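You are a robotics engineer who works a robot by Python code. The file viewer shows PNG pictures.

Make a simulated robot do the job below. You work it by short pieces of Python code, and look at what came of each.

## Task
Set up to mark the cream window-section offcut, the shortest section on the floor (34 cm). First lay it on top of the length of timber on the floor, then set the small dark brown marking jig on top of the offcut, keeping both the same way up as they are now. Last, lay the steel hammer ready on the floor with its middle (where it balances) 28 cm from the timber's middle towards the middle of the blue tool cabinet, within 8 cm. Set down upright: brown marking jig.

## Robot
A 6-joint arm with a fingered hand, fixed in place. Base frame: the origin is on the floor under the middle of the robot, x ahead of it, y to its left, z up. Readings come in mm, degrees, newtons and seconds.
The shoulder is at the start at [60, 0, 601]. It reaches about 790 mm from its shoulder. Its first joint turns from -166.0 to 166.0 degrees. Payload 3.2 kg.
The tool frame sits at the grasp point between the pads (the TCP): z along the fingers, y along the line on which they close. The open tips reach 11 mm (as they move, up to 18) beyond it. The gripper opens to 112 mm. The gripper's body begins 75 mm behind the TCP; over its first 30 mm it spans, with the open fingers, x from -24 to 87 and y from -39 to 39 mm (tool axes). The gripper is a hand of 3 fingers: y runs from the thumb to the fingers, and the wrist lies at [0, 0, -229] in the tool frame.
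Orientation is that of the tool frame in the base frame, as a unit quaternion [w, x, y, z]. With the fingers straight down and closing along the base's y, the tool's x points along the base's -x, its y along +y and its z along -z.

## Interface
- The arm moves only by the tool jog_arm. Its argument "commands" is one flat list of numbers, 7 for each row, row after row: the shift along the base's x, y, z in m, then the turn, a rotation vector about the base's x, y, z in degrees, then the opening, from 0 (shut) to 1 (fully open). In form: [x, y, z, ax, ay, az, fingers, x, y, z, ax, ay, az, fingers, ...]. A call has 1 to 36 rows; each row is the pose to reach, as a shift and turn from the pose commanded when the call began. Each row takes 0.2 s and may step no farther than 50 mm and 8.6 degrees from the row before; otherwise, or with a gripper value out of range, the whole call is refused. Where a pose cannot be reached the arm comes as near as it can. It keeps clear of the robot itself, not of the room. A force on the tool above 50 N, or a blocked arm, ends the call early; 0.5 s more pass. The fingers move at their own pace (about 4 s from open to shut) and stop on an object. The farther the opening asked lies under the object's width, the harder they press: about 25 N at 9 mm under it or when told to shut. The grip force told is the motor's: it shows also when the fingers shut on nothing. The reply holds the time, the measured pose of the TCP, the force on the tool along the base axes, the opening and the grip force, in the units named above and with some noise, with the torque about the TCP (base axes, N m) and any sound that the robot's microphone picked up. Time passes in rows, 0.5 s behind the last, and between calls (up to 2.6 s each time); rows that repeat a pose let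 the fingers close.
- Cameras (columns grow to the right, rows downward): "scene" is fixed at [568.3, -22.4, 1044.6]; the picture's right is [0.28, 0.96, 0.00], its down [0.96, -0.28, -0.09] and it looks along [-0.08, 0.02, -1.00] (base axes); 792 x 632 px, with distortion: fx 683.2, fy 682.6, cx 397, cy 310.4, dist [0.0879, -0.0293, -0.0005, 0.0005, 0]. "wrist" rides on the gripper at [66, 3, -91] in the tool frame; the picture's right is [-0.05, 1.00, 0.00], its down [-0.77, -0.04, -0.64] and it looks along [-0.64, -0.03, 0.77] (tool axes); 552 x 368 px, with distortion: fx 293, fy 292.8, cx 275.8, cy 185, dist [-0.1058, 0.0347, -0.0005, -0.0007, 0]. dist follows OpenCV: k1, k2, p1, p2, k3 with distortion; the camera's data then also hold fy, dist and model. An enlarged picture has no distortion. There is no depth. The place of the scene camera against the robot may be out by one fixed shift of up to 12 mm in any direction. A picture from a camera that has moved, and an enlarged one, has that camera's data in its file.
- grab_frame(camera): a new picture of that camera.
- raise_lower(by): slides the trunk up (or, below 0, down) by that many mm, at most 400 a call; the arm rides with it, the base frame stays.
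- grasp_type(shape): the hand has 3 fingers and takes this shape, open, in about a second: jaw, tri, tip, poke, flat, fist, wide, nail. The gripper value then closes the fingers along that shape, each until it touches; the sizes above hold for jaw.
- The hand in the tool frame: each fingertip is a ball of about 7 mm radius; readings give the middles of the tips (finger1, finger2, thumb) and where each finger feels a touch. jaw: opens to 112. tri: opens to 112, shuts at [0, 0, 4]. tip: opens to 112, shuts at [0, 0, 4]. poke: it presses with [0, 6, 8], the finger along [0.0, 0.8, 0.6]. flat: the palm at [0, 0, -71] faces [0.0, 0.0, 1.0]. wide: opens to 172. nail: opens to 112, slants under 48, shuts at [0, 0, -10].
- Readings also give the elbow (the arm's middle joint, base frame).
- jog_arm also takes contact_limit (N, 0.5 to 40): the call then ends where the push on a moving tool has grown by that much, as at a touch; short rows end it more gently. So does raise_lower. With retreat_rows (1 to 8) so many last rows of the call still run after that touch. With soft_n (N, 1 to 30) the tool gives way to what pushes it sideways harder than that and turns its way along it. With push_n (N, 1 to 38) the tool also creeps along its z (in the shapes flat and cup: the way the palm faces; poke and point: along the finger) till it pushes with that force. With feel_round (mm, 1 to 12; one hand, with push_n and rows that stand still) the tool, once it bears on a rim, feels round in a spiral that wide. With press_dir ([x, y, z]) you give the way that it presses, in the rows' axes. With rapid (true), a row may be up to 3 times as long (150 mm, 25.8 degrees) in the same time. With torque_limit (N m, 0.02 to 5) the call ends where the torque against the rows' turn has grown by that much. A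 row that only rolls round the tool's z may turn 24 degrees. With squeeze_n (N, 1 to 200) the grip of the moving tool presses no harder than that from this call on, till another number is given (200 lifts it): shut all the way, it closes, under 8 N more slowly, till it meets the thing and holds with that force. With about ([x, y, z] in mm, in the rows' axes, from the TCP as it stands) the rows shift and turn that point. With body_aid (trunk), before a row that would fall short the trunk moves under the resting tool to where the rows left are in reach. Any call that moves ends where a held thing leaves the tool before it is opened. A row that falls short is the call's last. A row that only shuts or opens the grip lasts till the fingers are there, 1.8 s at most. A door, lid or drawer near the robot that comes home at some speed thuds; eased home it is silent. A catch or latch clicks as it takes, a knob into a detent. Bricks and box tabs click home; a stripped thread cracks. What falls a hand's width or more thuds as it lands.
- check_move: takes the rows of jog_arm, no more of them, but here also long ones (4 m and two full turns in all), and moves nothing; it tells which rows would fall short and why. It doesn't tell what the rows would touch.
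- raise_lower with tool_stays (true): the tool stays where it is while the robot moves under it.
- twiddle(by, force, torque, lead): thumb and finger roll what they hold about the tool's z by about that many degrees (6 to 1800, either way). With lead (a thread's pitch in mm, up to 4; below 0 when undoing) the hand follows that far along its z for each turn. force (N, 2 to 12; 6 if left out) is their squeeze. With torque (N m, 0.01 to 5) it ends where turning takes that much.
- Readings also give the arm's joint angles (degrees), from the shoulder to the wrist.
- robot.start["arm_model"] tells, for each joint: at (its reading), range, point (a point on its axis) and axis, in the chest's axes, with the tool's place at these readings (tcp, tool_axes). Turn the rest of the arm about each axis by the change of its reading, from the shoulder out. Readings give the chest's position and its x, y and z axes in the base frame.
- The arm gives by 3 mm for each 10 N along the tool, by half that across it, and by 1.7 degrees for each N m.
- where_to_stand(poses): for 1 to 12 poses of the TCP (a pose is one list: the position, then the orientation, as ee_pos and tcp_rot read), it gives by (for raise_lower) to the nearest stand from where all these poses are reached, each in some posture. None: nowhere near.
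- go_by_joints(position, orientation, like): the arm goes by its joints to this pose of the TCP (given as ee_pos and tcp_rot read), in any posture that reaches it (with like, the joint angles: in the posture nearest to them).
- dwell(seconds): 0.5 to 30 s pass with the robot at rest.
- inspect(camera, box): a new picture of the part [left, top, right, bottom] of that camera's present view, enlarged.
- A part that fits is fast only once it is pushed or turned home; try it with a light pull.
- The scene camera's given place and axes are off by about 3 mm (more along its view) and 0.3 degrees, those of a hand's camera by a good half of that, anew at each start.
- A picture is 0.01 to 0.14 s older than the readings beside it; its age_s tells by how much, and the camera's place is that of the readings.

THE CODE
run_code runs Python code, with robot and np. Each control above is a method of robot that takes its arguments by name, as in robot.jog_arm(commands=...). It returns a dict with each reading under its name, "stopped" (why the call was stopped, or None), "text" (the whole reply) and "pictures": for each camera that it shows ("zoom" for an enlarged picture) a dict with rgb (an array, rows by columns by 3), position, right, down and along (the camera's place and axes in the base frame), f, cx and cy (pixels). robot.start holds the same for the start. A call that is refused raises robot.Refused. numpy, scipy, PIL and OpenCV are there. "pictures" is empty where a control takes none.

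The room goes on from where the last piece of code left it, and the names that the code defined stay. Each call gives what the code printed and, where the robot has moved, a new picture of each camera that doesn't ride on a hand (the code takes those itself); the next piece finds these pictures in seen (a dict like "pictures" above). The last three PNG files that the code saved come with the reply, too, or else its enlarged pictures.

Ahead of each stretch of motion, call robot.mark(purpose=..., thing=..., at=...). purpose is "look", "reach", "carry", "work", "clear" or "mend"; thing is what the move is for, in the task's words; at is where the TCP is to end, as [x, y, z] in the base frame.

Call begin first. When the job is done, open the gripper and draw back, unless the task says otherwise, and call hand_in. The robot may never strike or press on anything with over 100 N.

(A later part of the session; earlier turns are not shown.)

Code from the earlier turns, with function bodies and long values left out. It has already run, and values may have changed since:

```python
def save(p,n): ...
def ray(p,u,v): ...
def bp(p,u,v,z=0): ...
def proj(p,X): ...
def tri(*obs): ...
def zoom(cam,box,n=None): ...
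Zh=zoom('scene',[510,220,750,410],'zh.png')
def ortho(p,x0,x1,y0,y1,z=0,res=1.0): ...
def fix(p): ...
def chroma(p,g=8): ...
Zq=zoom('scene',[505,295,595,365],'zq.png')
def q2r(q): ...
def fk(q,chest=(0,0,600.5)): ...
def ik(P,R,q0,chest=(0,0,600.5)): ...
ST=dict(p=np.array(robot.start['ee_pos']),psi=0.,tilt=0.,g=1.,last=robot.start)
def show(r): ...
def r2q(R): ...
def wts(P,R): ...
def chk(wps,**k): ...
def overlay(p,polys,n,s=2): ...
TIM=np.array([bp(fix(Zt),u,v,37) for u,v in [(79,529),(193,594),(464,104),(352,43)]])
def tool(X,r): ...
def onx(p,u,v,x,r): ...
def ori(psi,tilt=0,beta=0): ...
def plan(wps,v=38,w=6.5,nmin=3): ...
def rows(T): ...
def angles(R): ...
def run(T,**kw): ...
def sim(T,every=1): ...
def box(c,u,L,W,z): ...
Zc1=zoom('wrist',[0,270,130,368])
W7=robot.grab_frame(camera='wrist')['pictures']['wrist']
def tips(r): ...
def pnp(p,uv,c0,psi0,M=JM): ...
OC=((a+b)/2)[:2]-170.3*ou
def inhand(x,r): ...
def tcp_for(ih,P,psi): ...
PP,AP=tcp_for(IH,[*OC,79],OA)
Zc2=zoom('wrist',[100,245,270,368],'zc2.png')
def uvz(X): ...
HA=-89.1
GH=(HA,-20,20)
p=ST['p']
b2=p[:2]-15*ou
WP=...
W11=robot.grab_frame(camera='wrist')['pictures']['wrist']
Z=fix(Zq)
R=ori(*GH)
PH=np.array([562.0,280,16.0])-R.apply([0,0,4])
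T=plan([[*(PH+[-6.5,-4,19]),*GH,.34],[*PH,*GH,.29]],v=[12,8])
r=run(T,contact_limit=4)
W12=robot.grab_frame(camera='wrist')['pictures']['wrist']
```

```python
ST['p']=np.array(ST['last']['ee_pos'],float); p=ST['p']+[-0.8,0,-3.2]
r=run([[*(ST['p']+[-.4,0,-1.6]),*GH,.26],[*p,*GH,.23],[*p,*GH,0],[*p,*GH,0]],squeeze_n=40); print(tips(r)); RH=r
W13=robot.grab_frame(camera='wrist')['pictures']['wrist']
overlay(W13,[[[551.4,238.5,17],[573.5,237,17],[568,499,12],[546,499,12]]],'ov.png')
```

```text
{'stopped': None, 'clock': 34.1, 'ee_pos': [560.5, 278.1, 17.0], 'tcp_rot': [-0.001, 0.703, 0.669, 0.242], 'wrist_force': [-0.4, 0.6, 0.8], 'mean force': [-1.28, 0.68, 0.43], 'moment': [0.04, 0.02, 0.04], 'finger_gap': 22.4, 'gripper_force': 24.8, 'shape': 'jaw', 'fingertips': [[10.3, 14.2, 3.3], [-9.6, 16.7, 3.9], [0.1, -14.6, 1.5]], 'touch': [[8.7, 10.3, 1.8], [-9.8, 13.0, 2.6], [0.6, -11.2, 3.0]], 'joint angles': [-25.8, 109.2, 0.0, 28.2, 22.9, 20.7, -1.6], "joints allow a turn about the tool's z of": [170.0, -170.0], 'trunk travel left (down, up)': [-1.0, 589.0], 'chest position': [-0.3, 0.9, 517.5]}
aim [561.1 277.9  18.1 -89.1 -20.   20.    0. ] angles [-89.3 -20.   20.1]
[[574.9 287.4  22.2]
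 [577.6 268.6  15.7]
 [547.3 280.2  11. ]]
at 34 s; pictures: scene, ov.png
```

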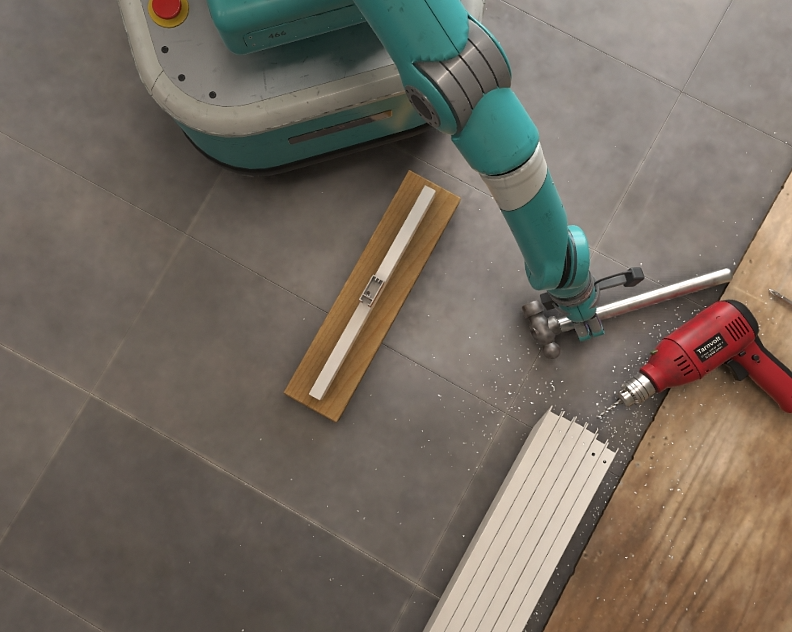

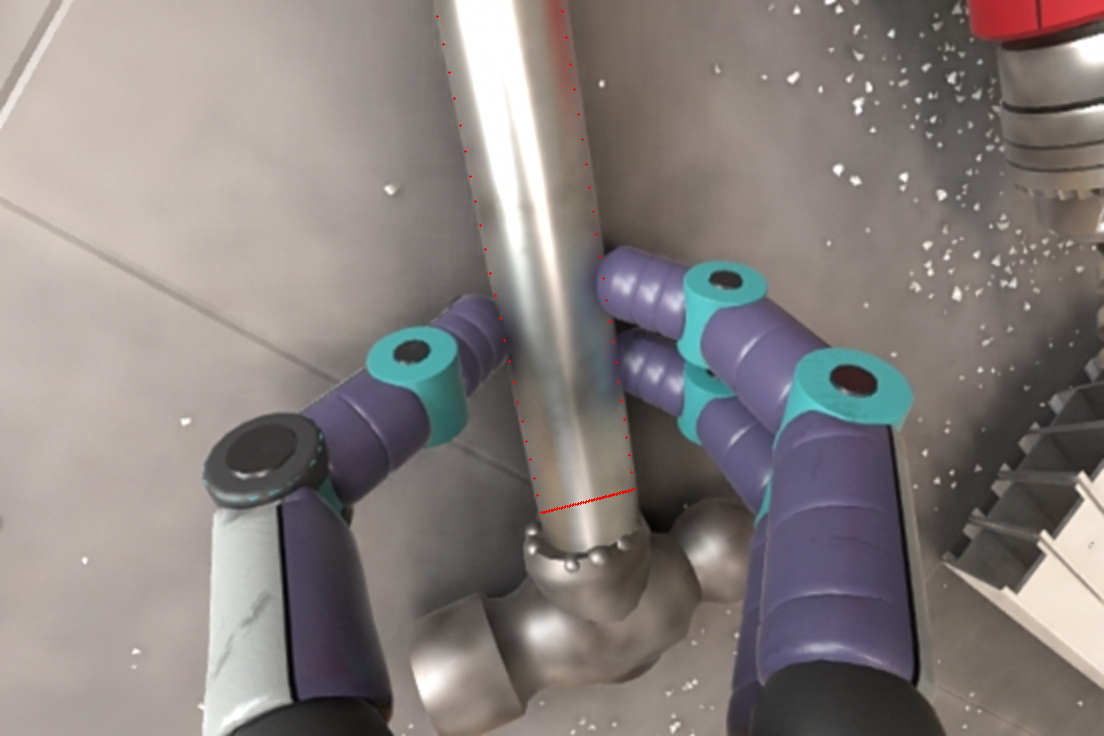

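```python
robot.mark(purpose='carry',thing='steel hammer',at=[577,-264,18])
ST['p']=np.array(ST['last']['ee_pos'],float); p=ST['p'].copy()
r=run(plan([[*(p+[-2,-2,22]),*GH,0]],v=7))
W14=robot.grab_frame(camera='wrist'); print(W14['text']); W14=W14['pictures']['wrist']
overlay(W14,[],'ov.png')
Zh3=zoom('scene',[510,220,750,410],'zh3.png')
```

```text
{'stopped': None, 'clock': 35.5, 'ee_pos': [556.0, 277.1, 39.9], 'tcp_rot': [0.0, 0.703, 0.668, 0.243], 'wrist_force': [-0.4, 0.1, -5.1], 'moment': [0.1, 0.01, -0.02], 'finger_gap': 21.2, 'gripper_force': 25.4, 'shape': 'jaw', 'fingertips': [[10.3, 14.2, 3.3], [-9.9, 15.8, 4.2], [0.2, -16.0, 2.6]], 'touch': [[9.2, 9.3, 4.7], [-10.1, 12.6, 2.9], [-0.5, -10.6, 2.9]], 'joint angles': [-25.7, 99.7, 0.0, 44.6, 40.9, 13.9, -16.7], "joints allow a turn about the tool's z of": [190.0, -160.0], 'trunk travel left (down, up)': [-1.0, 589.0], 'chest position': [-0.1, 1.0, 517.4]}
aim [558.5 276.1  39.  -89.1 -20.   20.    0. ] angles [-89.3 -20.   20.2]
taken
at 35 s; pictures: scene, ov.png, zh3.png
```

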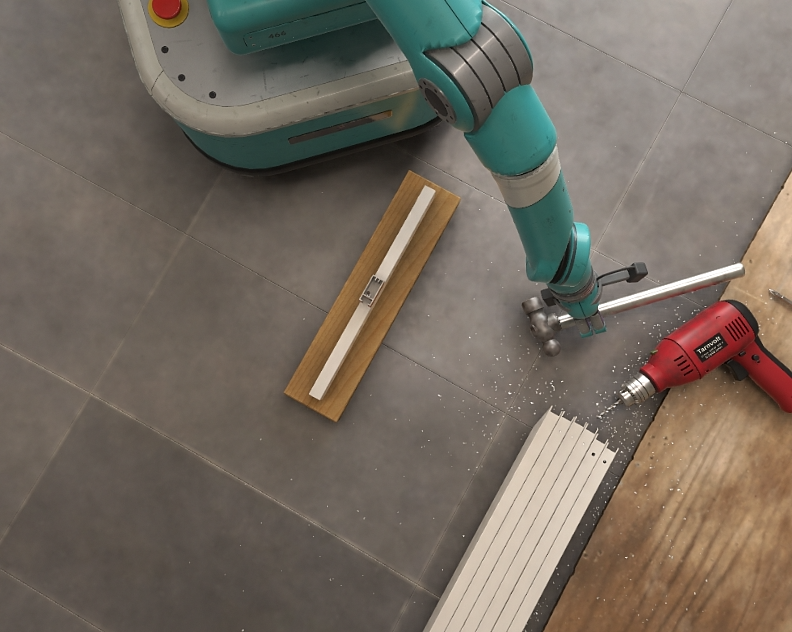

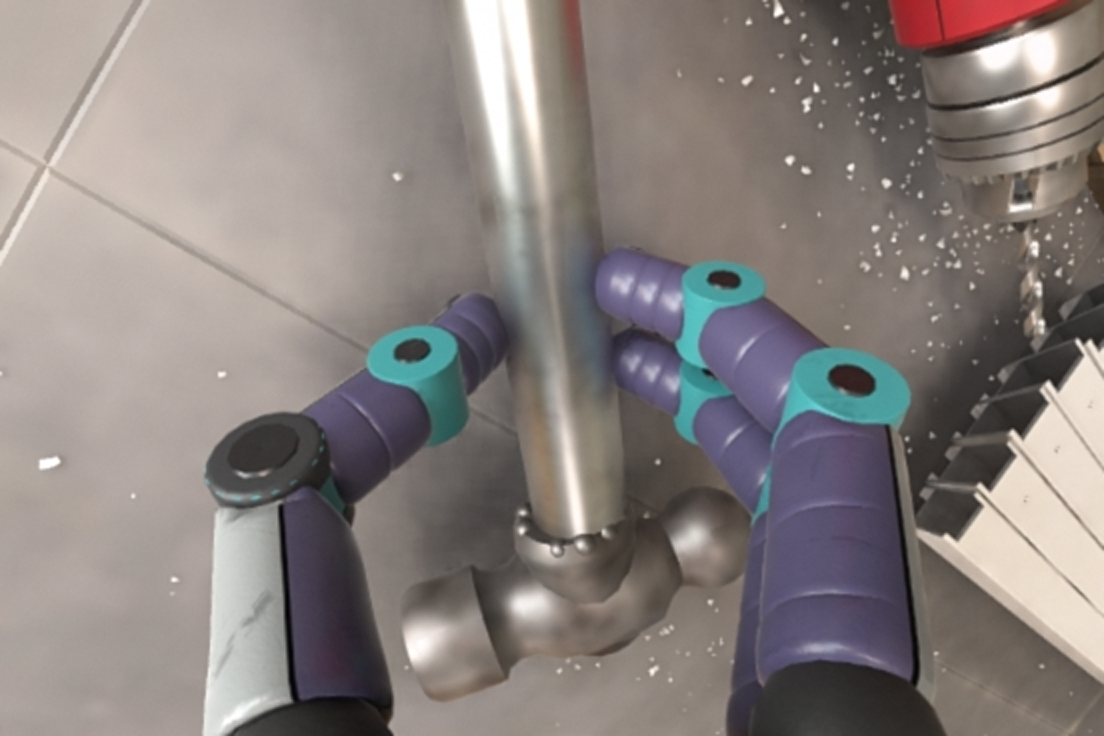

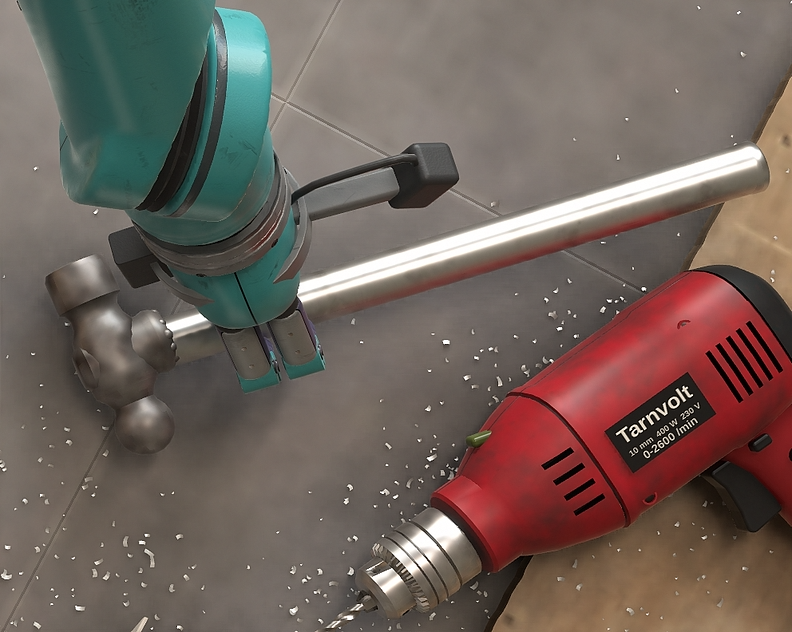

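```python
Z=fix(Zh3)
print('ball',tri((Z,146,425),(W14,355.5,268.5)))
for z in (40,50,60,70,80,90): print(z,bp(Z,768,168,z))
print('collar',tri((Z,172,340),(W14,287.5,250)))
Zq2=zoom('scene',[505,295,595,365],'zq2.png')
W15=robot.grab_frame(camera='wrist')['pictures']['wrist']; overlay(W15,[],'ov.png')
```

```text
ball (array([591.7, 212.1,  36.3]), [0.5, 0.5])
40 [558.6 510.5  40. ]
50 [558.6 505.2  50. ]
60 [558.7 500.   60. ]
70 [558.7 494.7  70. ]
80 [558.7 489.5  80. ]
90 [558.7 484.3  90. ]
collar (array([558.6, 234.5,  34.9]), [0.1, 0.1])
at 35 s; pictures: zq2.png, ov.png
```

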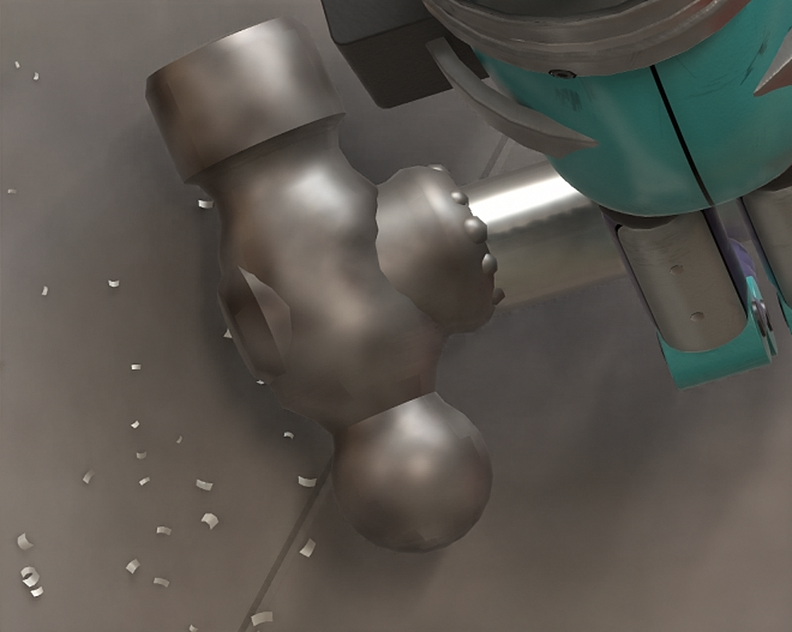

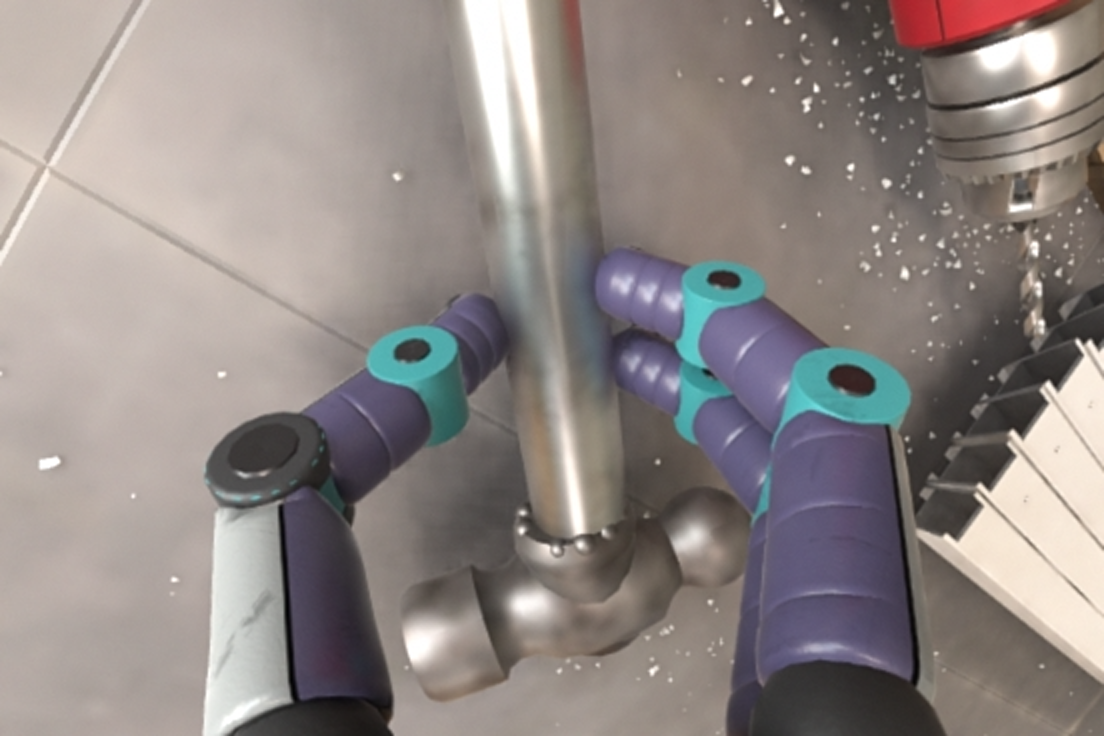

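```python
r=robot.dwell(seconds=1.0); show(r); ST['last']=r
Zh4=zoom('scene',[510,220,750,410],'zh4.png')
# cabinet: front right corner measured; left edge bounded by the pictures
C0=np.array([1555,-1543.]); fu=np.array([-1,-1])/2**.5; fb=np.array([1,-1])/2**.5
def onfront(p,u,v,off=0):
    o,d=ray(p,u,v); t=((C0+off*fb-o[:2])@fb)/(d[:2]@fb); X=o+t*d; return round((X[:2]-C0)@fu),round(X[2])
print('front seen at least to',onfront(Zc1,0,216),onfront(W7,0,328),' hidden up to',onfront(Zc2,66,135),onfront(Zc2,42,330),'left castor',onfront(Zc1,15,195,45),'right edge',onfront(Zc2,403,95))
o,d=ray(Zc2,423,94); t=((C0-20*fu-o[:2])@fu)/(d[:2]@fu); print('depth',((o+t*d)[:2]-C0)@fb)
print('handles',onfront(Zc2,387,236),onfront(Zc2,313,246))
TM=TIM.mean(0)[:2]
for w in (480,560,680):
    c=C0+(w/2-20)*fu+230*fb; e=(c-TM)/np.linalg.norm(c-TM); print(w,c,np.degrees(np.arctan2(e[1],e[0])),TM+280*e)
```

```text
{'stopped': None, 'clock': 36.5, 'ee_pos': [555.8, 277.0, 39.8], 'tcp_rot': [-0.001, 0.703, 0.669, 0.243], 'wrist_force': [-0.3, -0.7, -5.6], 'mean force': [-0.22, 0.12, -5.09], 'moment': [0.08, -0.02, 0.0], 'finger_gap': 21.2, 'gripper_force': 24.9, 'shape': 'jaw', 'fingertips': [[10.3, 14.2, 3.3], [-9.9, 15.8, 4.2], [0.2, -16.0, 2.6]], 'touch': [[8.6, 10.1, 4.3], [-10.3, 11.6, 2.9], [0.1, -10.4, 2.8]], 'joint angles': [-25.7, 99.8, 0.0, 44.6, 40.7, 14.0, -16.5], 'trunk travel left (down, up)': [-1.0, 589.0], 'chest position': [-0.1, 1.0, 517.4]}
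front seen at least to (438, 127) (405, 111)  hidden up to (737, 123) (766, 510) left castor (444, 102) right edge (-23, 128)
depth 455.12469372420844
handles (32, 421) (194, 421)
480 [ 1562.1 -1861.2] -58.731916907563956 [ 588.1 -257.3]
560 [ 1533.8 -1889.5] -59.75969976690181 [ 583.8 -259.9]
680 [ 1491.4 -1931.9] -61.28317434740344 [ 577.3 -263.6]
at 36 s; pictures: scene, zh4.png
```

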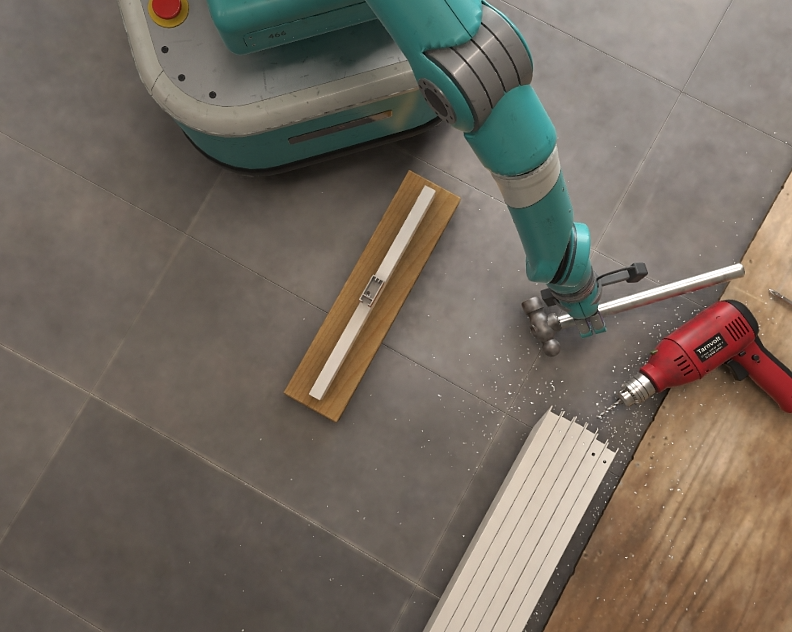

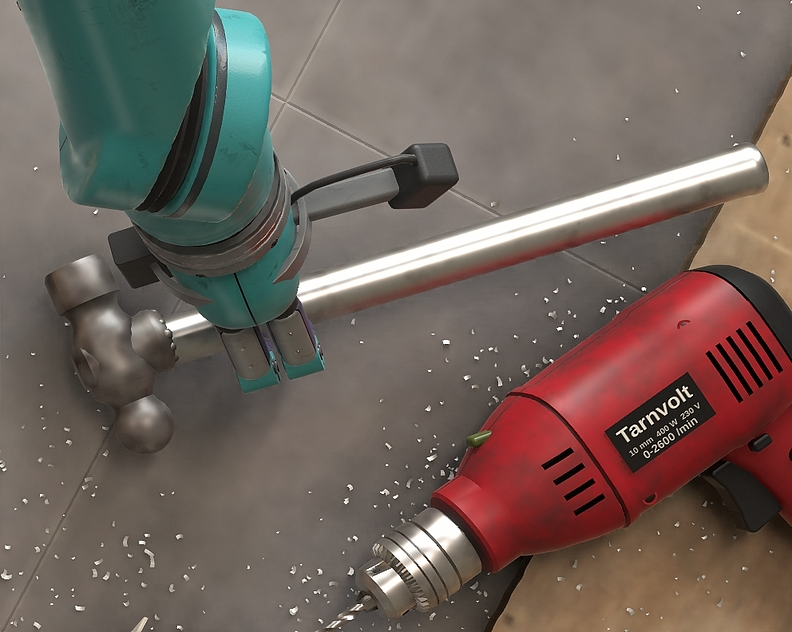

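```python
TG=np.array([585,-259.])
tu=np.array([np.cos(np.radians(-44.9)),np.sin(np.radians(-44.9))]); tv=np.array([-tu[1],tu[0]])
def dbox(X,c,L,W,H):
    d=np.c_[np.abs((X[:,:2]-c)@tu)-L/2,np.abs((X[:,:2]-c)@tv)-W/2,X[:,2]-H]; return np.linalg.norm(np.maximum(d,0),axis=1)
HS=np.array([[0,-26,4,7],[0,-32,-16,11],[0,-46,-40,14],[0,-40,-55,13],[0,-33,-72,13],[0,0,-100,39],[0,0,-140,42],[0,0,-180,50],[0,0,-229,60],[70,3,-91,22],[-35,0,-85,15]],float)
Rg=q2r(r['tcp_rot']); pg=np.array(r['ee_pos'])
HM=np.array([[559,y,38+(y-277)*.075,12] for y in range(230,505,20)]+[[525,203,33,20],[559,208,33,20],[592,212,35,15]],float)
HM[:,:3]=Rg.inv().apply(HM[:,:3]-pg); COM=Rg.inv().apply(np.array([558,259,37])-pg)
ALL=np.vstack([HS,HM])
def clear(P,R):
    X=R.apply(ALL[:,:3])+P; return min((dbox(X,TM,381,89,38)-ALL[:,3]).min(),(dbox(X,OC,341,18,78)-ALL[:,3]).min(),(dbox(X,OC,42,18,129)-ALL[:,3]).min())
from scipy.optimize import minimize
for th,b in [(-14,20),(-20,20),(-14,24),(-17,23),(-20,23),(-20,26)]:
    F=lambda x:(np.array([x[0],x[1],17.]),ori(x[2],th,b))
    s=minimize(lambda x:np.sum(((F(x)[0]+F(x)[1].apply(COM))[:2]-TG)**2)/100,[570,-260,-135],method='SLSQP',constraints=[dict(type='ineq',fun=lambda x:557-np.linalg.norm(F(x)[0]-F(x)[1].apply([0,0,229])-[60,0,517])),dict(type='ineq',fun=lambda x:clear(*F(x))-14)])
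    print(th,b,s.x,np.sqrt(s.fun*100).round(1))
```

```text
-14 20 [ 571.9 -237.2 -131.8] 24.8
-20 20 [ 574.5 -244.1 -137.6] 22.5
-14 24 [ 579.9 -240.  -127.9] 15.4
-17 23 [ 578.7 -242.  -131.4] 17.2
-20 23 [ 579.8 -244.8 -134.2] 16.6
-20 26 [ 584.9 -245.1 -131.2] 10.8
at 36 s; pictures: none, as the robot has not moved
```

```python
GP=(-132,-17,23); PD=np.array([578,-243.5,17.])
ST['p']=np.array(ST['last']['ee_pos'],float)
WP=[[556,268,95,HA-1,-20,20,0],[590,165,150,-99,-20,21,0],[618,0,160,-113,-20,22,0],[606,-165,145,-126,-19,23,0],[583,-238,95,-131.5,-17.5,23,0],[*(PD+[0,0,20]),*GP,0]]
T=plan(WP,v=[20,32,38,38,30,18],w=5); sim(T,2); c=chk(list(T)+[[*(PD-[0,0,2]),*GP,0]])
cl=[clear(t[:3],ori(*t[3:6])) for t in T]; print(np.array(cl))
if c.get('every row is in reach') is not None and min(cl)>15:
    robot.mark(purpose='carry',thing='steel hammer',at=[float(x) for x in PD])
    r=run(T)
    W16=robot.grab_frame(camera='wrist')['pictures']['wrist']; overlay(W16,[TIM],'ov.png')
```

```text
[555.8 276.8  48.6 -89.1 -20.   20.    0. ] [-25.8  97.2   0.   48.4  44.9  13.2 -20.4] 0.0 cam corner [532.1 333.7 145.6]
[555.9 271.   85.  -89.8 -20.   20.    0. ] [-25.3  88.4   0.   60.1  58.   11.2 -32.6] 0.0 cam corner [532.9 328.2 182. ]
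[564.7 241.9 121.  -92.4 -20.   20.2   0. ] [-22.1  80.5  -0.   69.8  69.7  10.3 -44.4] 0.0 cam corner [544.  300.1 217.9]
[587.3 175.2 148.3 -98.1 -20.   20.9   0. ] [-14.7  75.   -0.   75.9  76.4  10.6 -52.8] 0.0 cam corner [571.7 235.5 244.9]
[ 604.1  105.1  155.9 -104.2  -20.    21.4    0. ] [ -7.   73.6  -0.   77.7  79.5  11.1 -57.6] 0.0 cam corner [594.4 166.8 252.3]
[ 616.9   25.9  159.7 -110.9  -20.    21.8    0. ] [  1.5  73.4  -0.   77.   76.   11.9 -56. ] 0.0 cam corner [613.9  88.7 255.9]
[ 616.5  -53.3  158.3 -117.3  -19.9   22.4    0. ] [  9.8  73.9  -0.   76.3  76.1  12.6 -58.1] 0.0 cam corner [620.1   9.9 254.2]
[ 610.  -132.6  150.5 -123.5  -19.3   22.9    0. ] [ 17.9  76.2  -0.   72.6  69.1  13.2 -53.2] 0.0 cam corner [620.5 -68.9 245.6]
[ 598.6 -196.7  133.  -128.4  -18.5   23.     0. ] [ 24.4  80.5  -0.   66.2  58.   14.3 -44.1] 0.0 cam corner [ 615.2 -133.   227.2]
[ 583.  -238.    94.9 -131.5  -17.5   23.     0. ] [ 28.6  88.3  -0.   57.4  51.   14.9 -38.9] 0.0 cam corner [ 604.1 -174.1  188. ]
[ 578.8 -242.7   59.3 -131.9  -17.1   23.     0. ] [ 29.1  96.   -0.   48.4  44.9  15.7 -33.3] 0.0 cam corner [ 600.9 -178.4  152. ]
[ 578.  -243.5   37.  -132.   -17.    23.     0. ] [ 29.2 101.9  -0.   40.   37.4  17.7 -26.6] 0.0 cam corner [ 600.2 -179.2  129.6]
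[ 578.  -243.5   15.  -132.   -17.    23.     0. ] every row is in reach
fingertips at the last pose, as now bent (base frame): [[597.0, -246.0, 20.0], [586.0, -262.0, 14.0], [572.0, -232.0, 7.0]]
[150.  150.  150.5 150.9 148.1 143.  131.6 113.5  94.6  81.7  78.   63.1
  53.   49.6  53.9  52.8  53.4  58.1  54.   42.8  31.7  23.9  19.7]
{'stopped': None, 'clock': 41.5, 'ee_pos': [580.0, -243.9, 38.8], 'tcp_rot': [0.123, 0.897, 0.367, 0.213], 'wrist_force': [-0.6, 0.9, -4.9], 'moment': [0.07, -0.06, -0.01], 'finger_gap': 20.8, 'gripper_force': 24.7, 'shape': 'jaw', 'fingertips': [[10.2, 13.2, 1.5], [-9.5, 15.4, 2.6], [-0.3, -17.3, 3.5]], 'touch': [[9.1, 9.3, 4.7], [-9.6, 10.9, 2.0], [-0.2, -11.6, 4.2]], 'joint angles': [29.1, 102.4, 0.0, 38.7, 35.6, 18.1, -24.8], "joints allow a turn about the tool's z of": [190.0, -150.0], 'trunk travel left (down, up)': [-1.0, 589.0], 'chest position': [-0.1, 0.8, 517.5]}
aim [ 578.  -243.5   37.  -132.   -17.    23.     0. ] angles [-132.   -17.    23.2]
at 41 s; pictures: scene, ov.png
```

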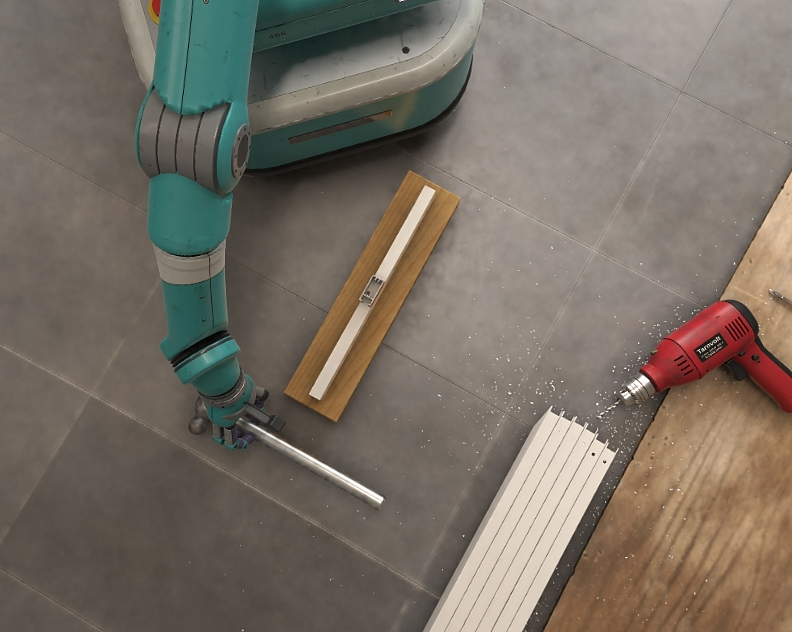

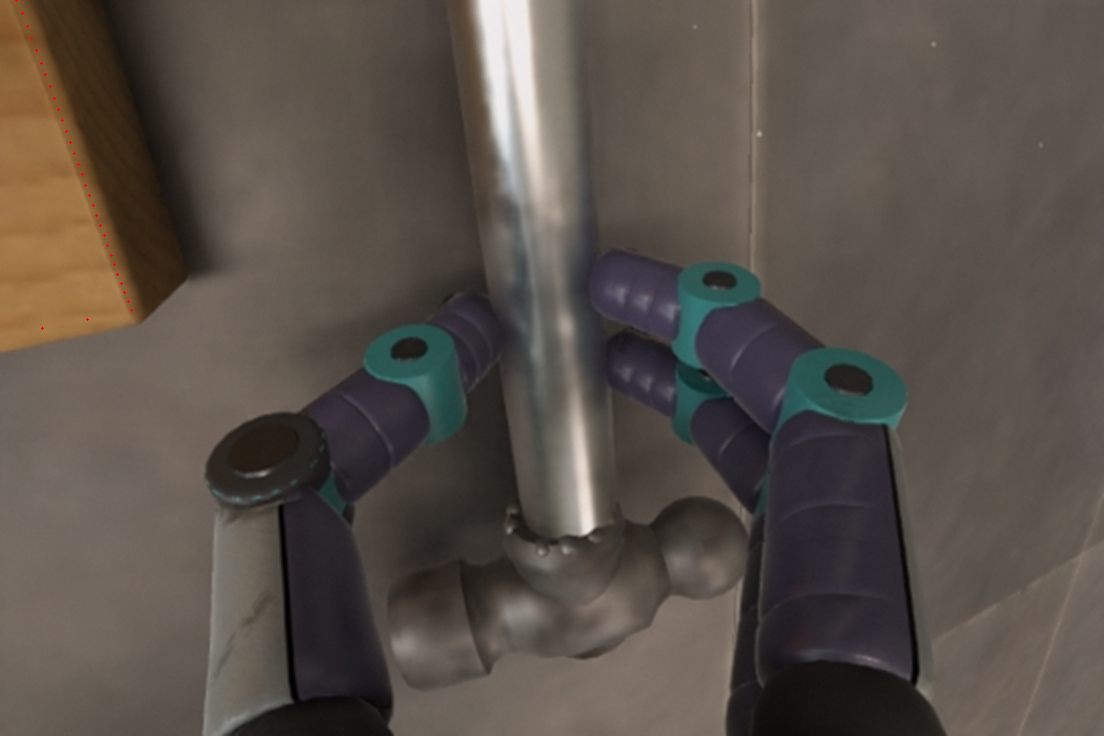

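```python
ST['p']=np.array(ST['last']['ee_pos'],float); p=ST['p'].copy()
T=[[579,-244,z,*GP,0] for z in (35,31,28,25.5,23.5,21.5,20,18.5,17.5)]
r=run(T,contact_limit=8); print(tips(r))
W17=robot.grab_frame(camera='wrist')['pictures']['wrist']; overlay(W17,[TIM],'ov.png')
Zh5=zoom('scene',[170,360,400,540],'zh5.png')
```

```text
STOPPED clock: 44.1
ee_pos: [578.7, -243.1, 19.1]
tcp_rot: [0.121, 0.897, 0.368, 0.212]
wrist_force: [0.5, -0.2, -0.1]
moment: [0.11, 0.03, -0.04]
finger_gap: 21.2
gripper_force: 25.0
shape: jaw
fingertips: [[10.2, 15.1, 3.8], [-10.7, 17.6, 4.2], [-0.1, -14.9, 1.8]]
touch: [[9.7, 11.5, 3.9], [-9.5, 12.9, 4.2], [0.2, -10.6, 3.1]]
joint angles: [29.1, 109.1, 0.0, 28.2, 26.9, 21.8, -17.7]
elbow: [293.5, -130.0, 392.8]
joints allow a turn about the tool's z of: [190.0, -150.0]
trunk travel left (down, up): [-1.0, 589.0]
chest position: [-0.3, 0.9, 517.4]
chest axes: [[1.0, 0.0001, 0.0], [-0.0001, 1.0, 0.0], [0.0, 0.0, 1.0]]
stopped in row 9: the force on the tool changed by as much as was asked; the commanded pose now lies on the row's line, as far along as the tool got
aim [ 579.  -244.    17.5 -132.   -17.    23.     0. ] angles [-131.9  -16.9   23. ]
[[ 596.2 -246.6   24.4]
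 [ 584.6 -263.3   18.9]
 [ 570.4 -232.9   11.9]]
at 44 s; pictures: scene, ov.png, zh5.png
```

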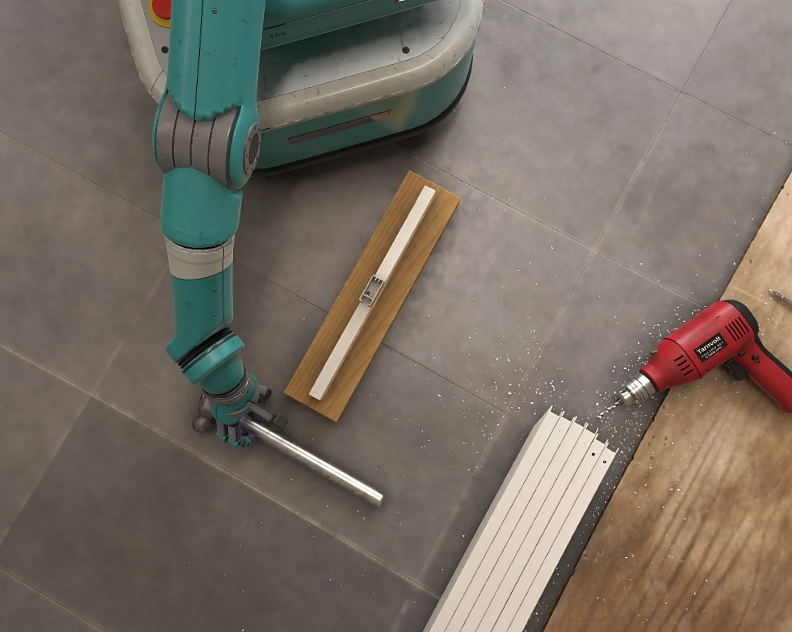

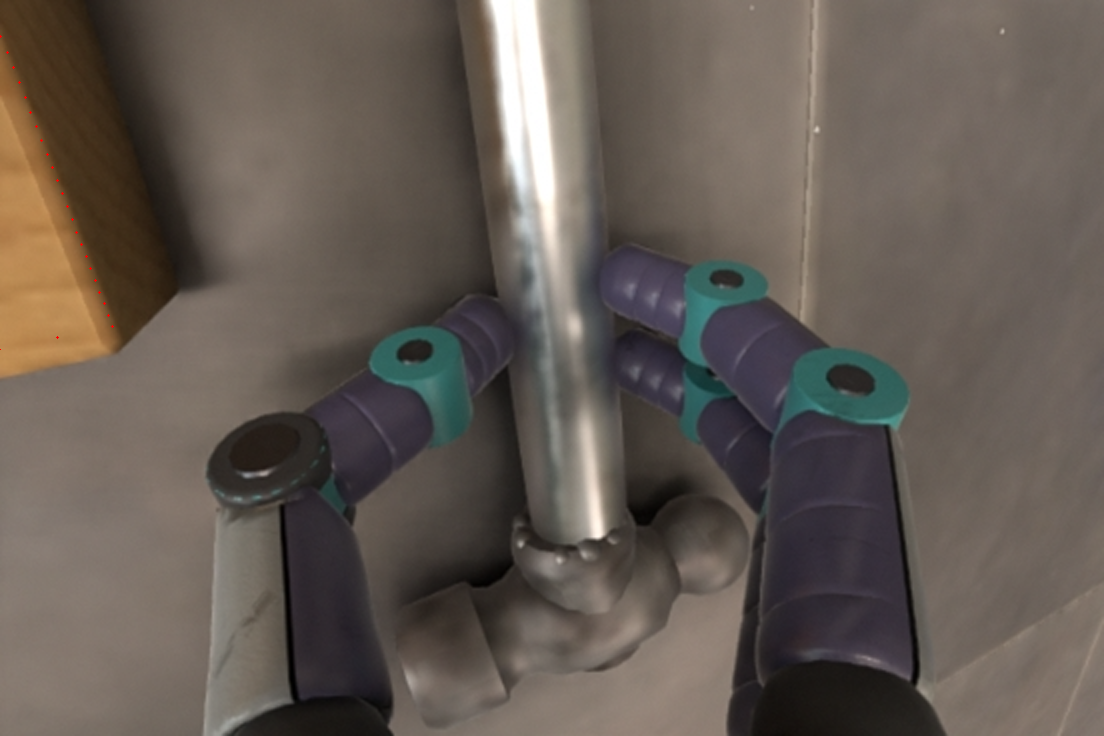

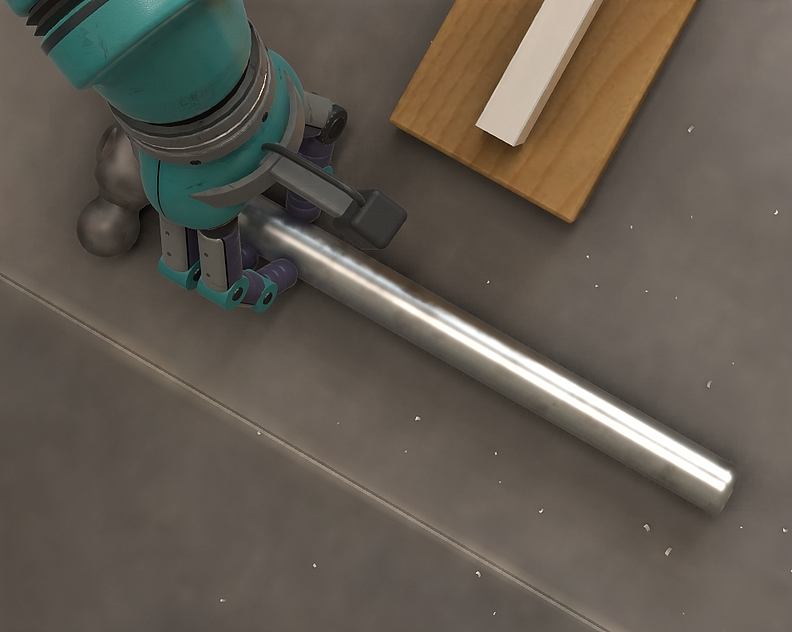

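```python
p=ST['p'].copy(); zt=ori(*GP).apply([0,0,1]); END=[520,-255,160]
WP=[[*(p-28*zt),*GP,.30],[550,-248,95,*GP,.42],[*END,*GP,.8]]
ST['g']=.29; T=plan(WP,v=[12,24,28]); ST['g']=0
sim(T,2); c=chk(T); cl=[min((dbox(ori(*t[3:6]).apply(HS[:,:3])+t[:3],cc,L,W,H)-HS[:,3]).min() for cc,L,W,H in [(TM,381,89,38),(OC,341,18,78)]) for t in T]; print(np.array(cl))
if c.get('every row is in reach') is not None and min(cl)>8:
    robot.mark(purpose='clear',thing='steel hammer',at=END)
    r=run([[*p,*GP,.29]])
    r=run(T)
    Zh6=zoom('scene',[170,340,420,540],'zh6.png')
    Zs=zoom('scene',[340,260,410,316],'zs.png')
    W18=robot.grab_frame(camera='wrist')['pictures']['wrist']; overlay(W18,[TIM],'ov.png')
```

```text
[ 576.7 -242.4   21.3 -132.   -17.    23.     0.3] [ 29.2 106.8   0.   32.8  31.8  19.7 -21.8] 0.0 cam corner [ 598.9 -178.   113.9]
[ 566.8 -241.4   40.8 -132.   -17.    23.     0.3] [ 29.7  98.1  -0.   48.7  53.9  14.2 -42.2] 0.0 cam corner [ 589.  -177.   133.4]
[ 554.2 -246.2   81.9 -132.   -17.    23.     0.4] [ 31.   87.4  -0.   64.2  76.1  12.8 -65.3] 0.0 cam corner [ 576.4 -181.9  174.5]
[ 535.3 -251.9  129.8 -132.   -17.    23.     0.6] [ 32.9  76.6  -0.   78.1  89.6  13.6 -81.2] 0.0 cam corner [ 557.5 -187.6  222.4]
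[ 520.  -255.   160.  -132.   -17.    23.     0.8] [ 34.4  70.1  -0.   85.9  93.9  14.5 -87.3] 0.0 cam corner [ 542.2 -190.7  252.6]
[ 520.  -255.   160.  -132.   -17.    23.     0.8] every row is in reach
fingertips at the last pose, as now bent (base frame): [[539.0, -259.0, 164.0], [527.0, -274.0, 159.0], [513.0, -245.0, 151.0]]
[ 14.8  17.9  23.9  32.5  47.2  66.5  89.4 109.8 119.5]
{'stopped': None, 'clock': 46.0, 'ee_pos': [578.6, -243.2, 19.5], 'tcp_rot': [0.124, 0.897, 0.368, 0.212], 'wrist_force': [1.1, -0.1, -0.3], 'mean force': [-0.3, 0.01, 0.67], 'moment': [0.04, 0.02, -0.04], 'finger_gap': 30.8, 'gripper_force': 0.1, 'shape': 'jaw', 'fingertips': [[9.9, 20.4, 3.9], [-9.5, 20.6, 3.8], [0.5, -20.0, 2.4]], 'touch': [None, None, [-5.0, -22.4, 10.6]], 'joint angles': [29.0, 108.7, 0.0, 29.2, 28.0, 21.1, -18.5], "joints allow a turn about the tool's z of": [190.0, -150.0], 'trunk travel left (down, up)': [-1.0, 589.0], 'chest position': [-0.3, 0.9, 517.5]}
aim [ 578.7 -243.1   19.1 -132.   -17.    23.     0.3] angles [-131.9  -16.8   23.3]
{'stopped': None, 'clock': 48.2, 'ee_pos': [522.5, -255.3, 160.8], 'tcp_rot': [0.123, 0.897, 0.367, 0.213], 'wrist_force': [0.4, 1.5, 0.1], 'moment': [-0.02, -0.01, -0.04], 'finger_gap': 83.6, 'gripper_force': 0.2, 'shape': 'jaw', 'fingertips': [[9.7, 50.6, 4.4], [-9.6, 51.1, 4.6], [-0.4, -52.2, 2.8]], 'joint angles': [34.1, 70.4, 0.0, 85.4, 94.6, 14.2, -87.8], "joints allow a turn about the tool's z of": [260.0, -90.0], 'trunk travel left (down, up)': [-1.0, 589.0], 'chest position': [-0.3, 0.9, 517.4]}
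aim [ 520.  -255.   160.  -132.   -17.    23.     0.8] angles [-132.   -17.    23.2]
at 48 s; pictures: scene, zh6.png, zs.png, ov.png
```

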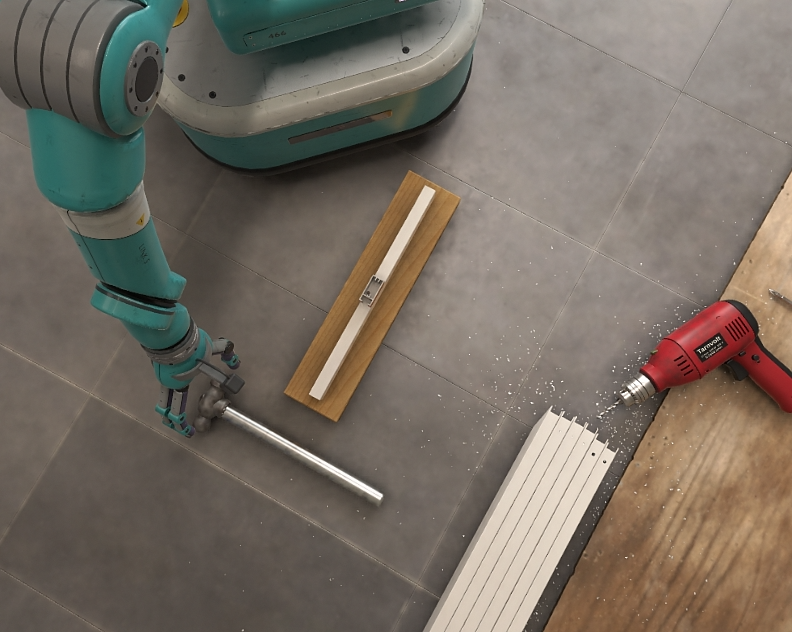

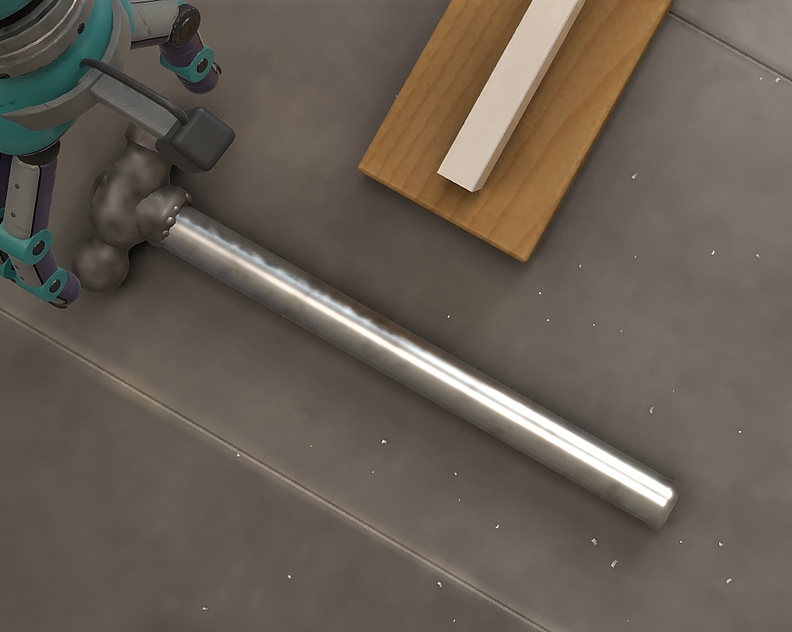

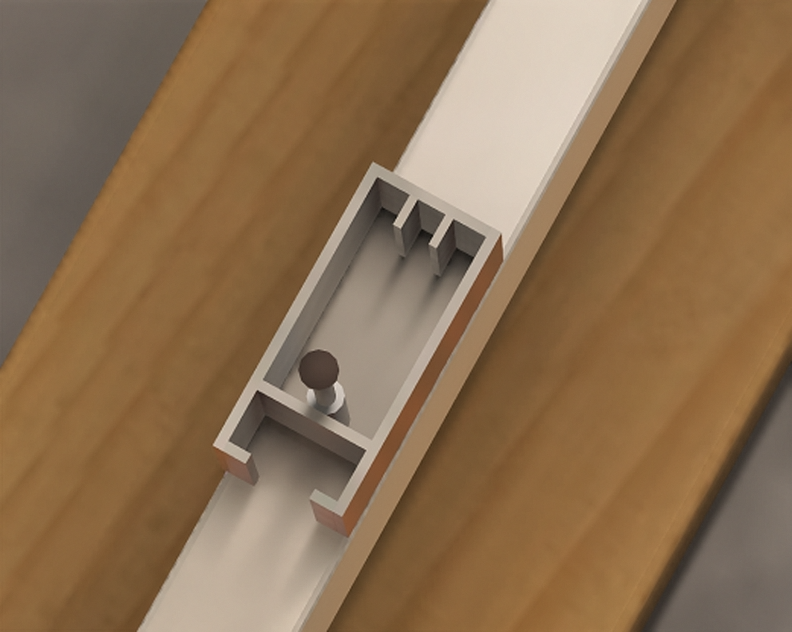

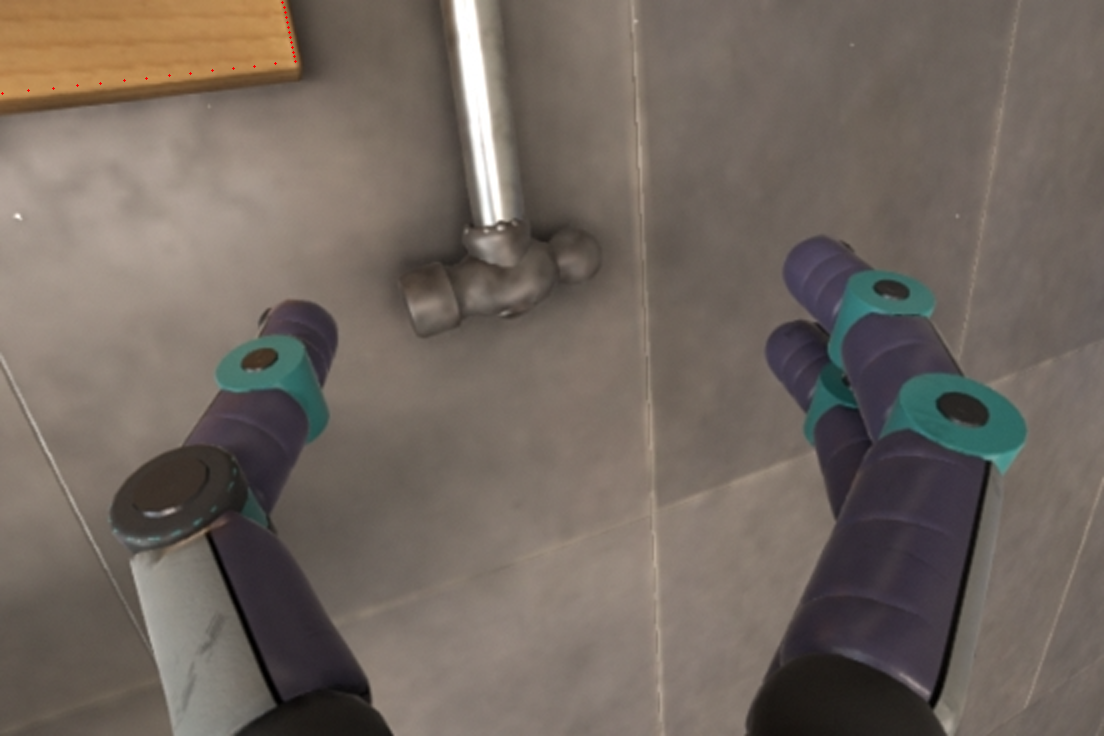

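```python
Z=fix(Zh6); a=bp(Z,174,225,18); b=bp(Z,668,508,11); e=(b-a)/np.linalg.norm(b-a); cm=a+24*e
d=cm[:2]-TM; print(a,b,cm,'from timber',np.linalg.norm(d),np.degrees(np.arctan2(d[1],d[0])),'error',np.linalg.norm(cm[:2]-TG))
print('timber corners',bp(Z,359,167,37),bp(Z,526,263,37),TIM[:2])
```

```text
[ 547.3 -276.5   18. ] [736.9 -90.8  11. ] [ 564.4 -259.7   17.4] from timber 270.54476145131844 -63.28314441953554 error 20.57984310323041
timber corners [ 545.5 -183.2   37. ] [ 608.8 -121.2   37. ] [[ 546.  -183.    37. ]
 [ 608.6 -121.3   37. ]]
at 48 s; pictures: none, as the robot has not moved
```

Request:
hand_in()

```text
Handed in.
```

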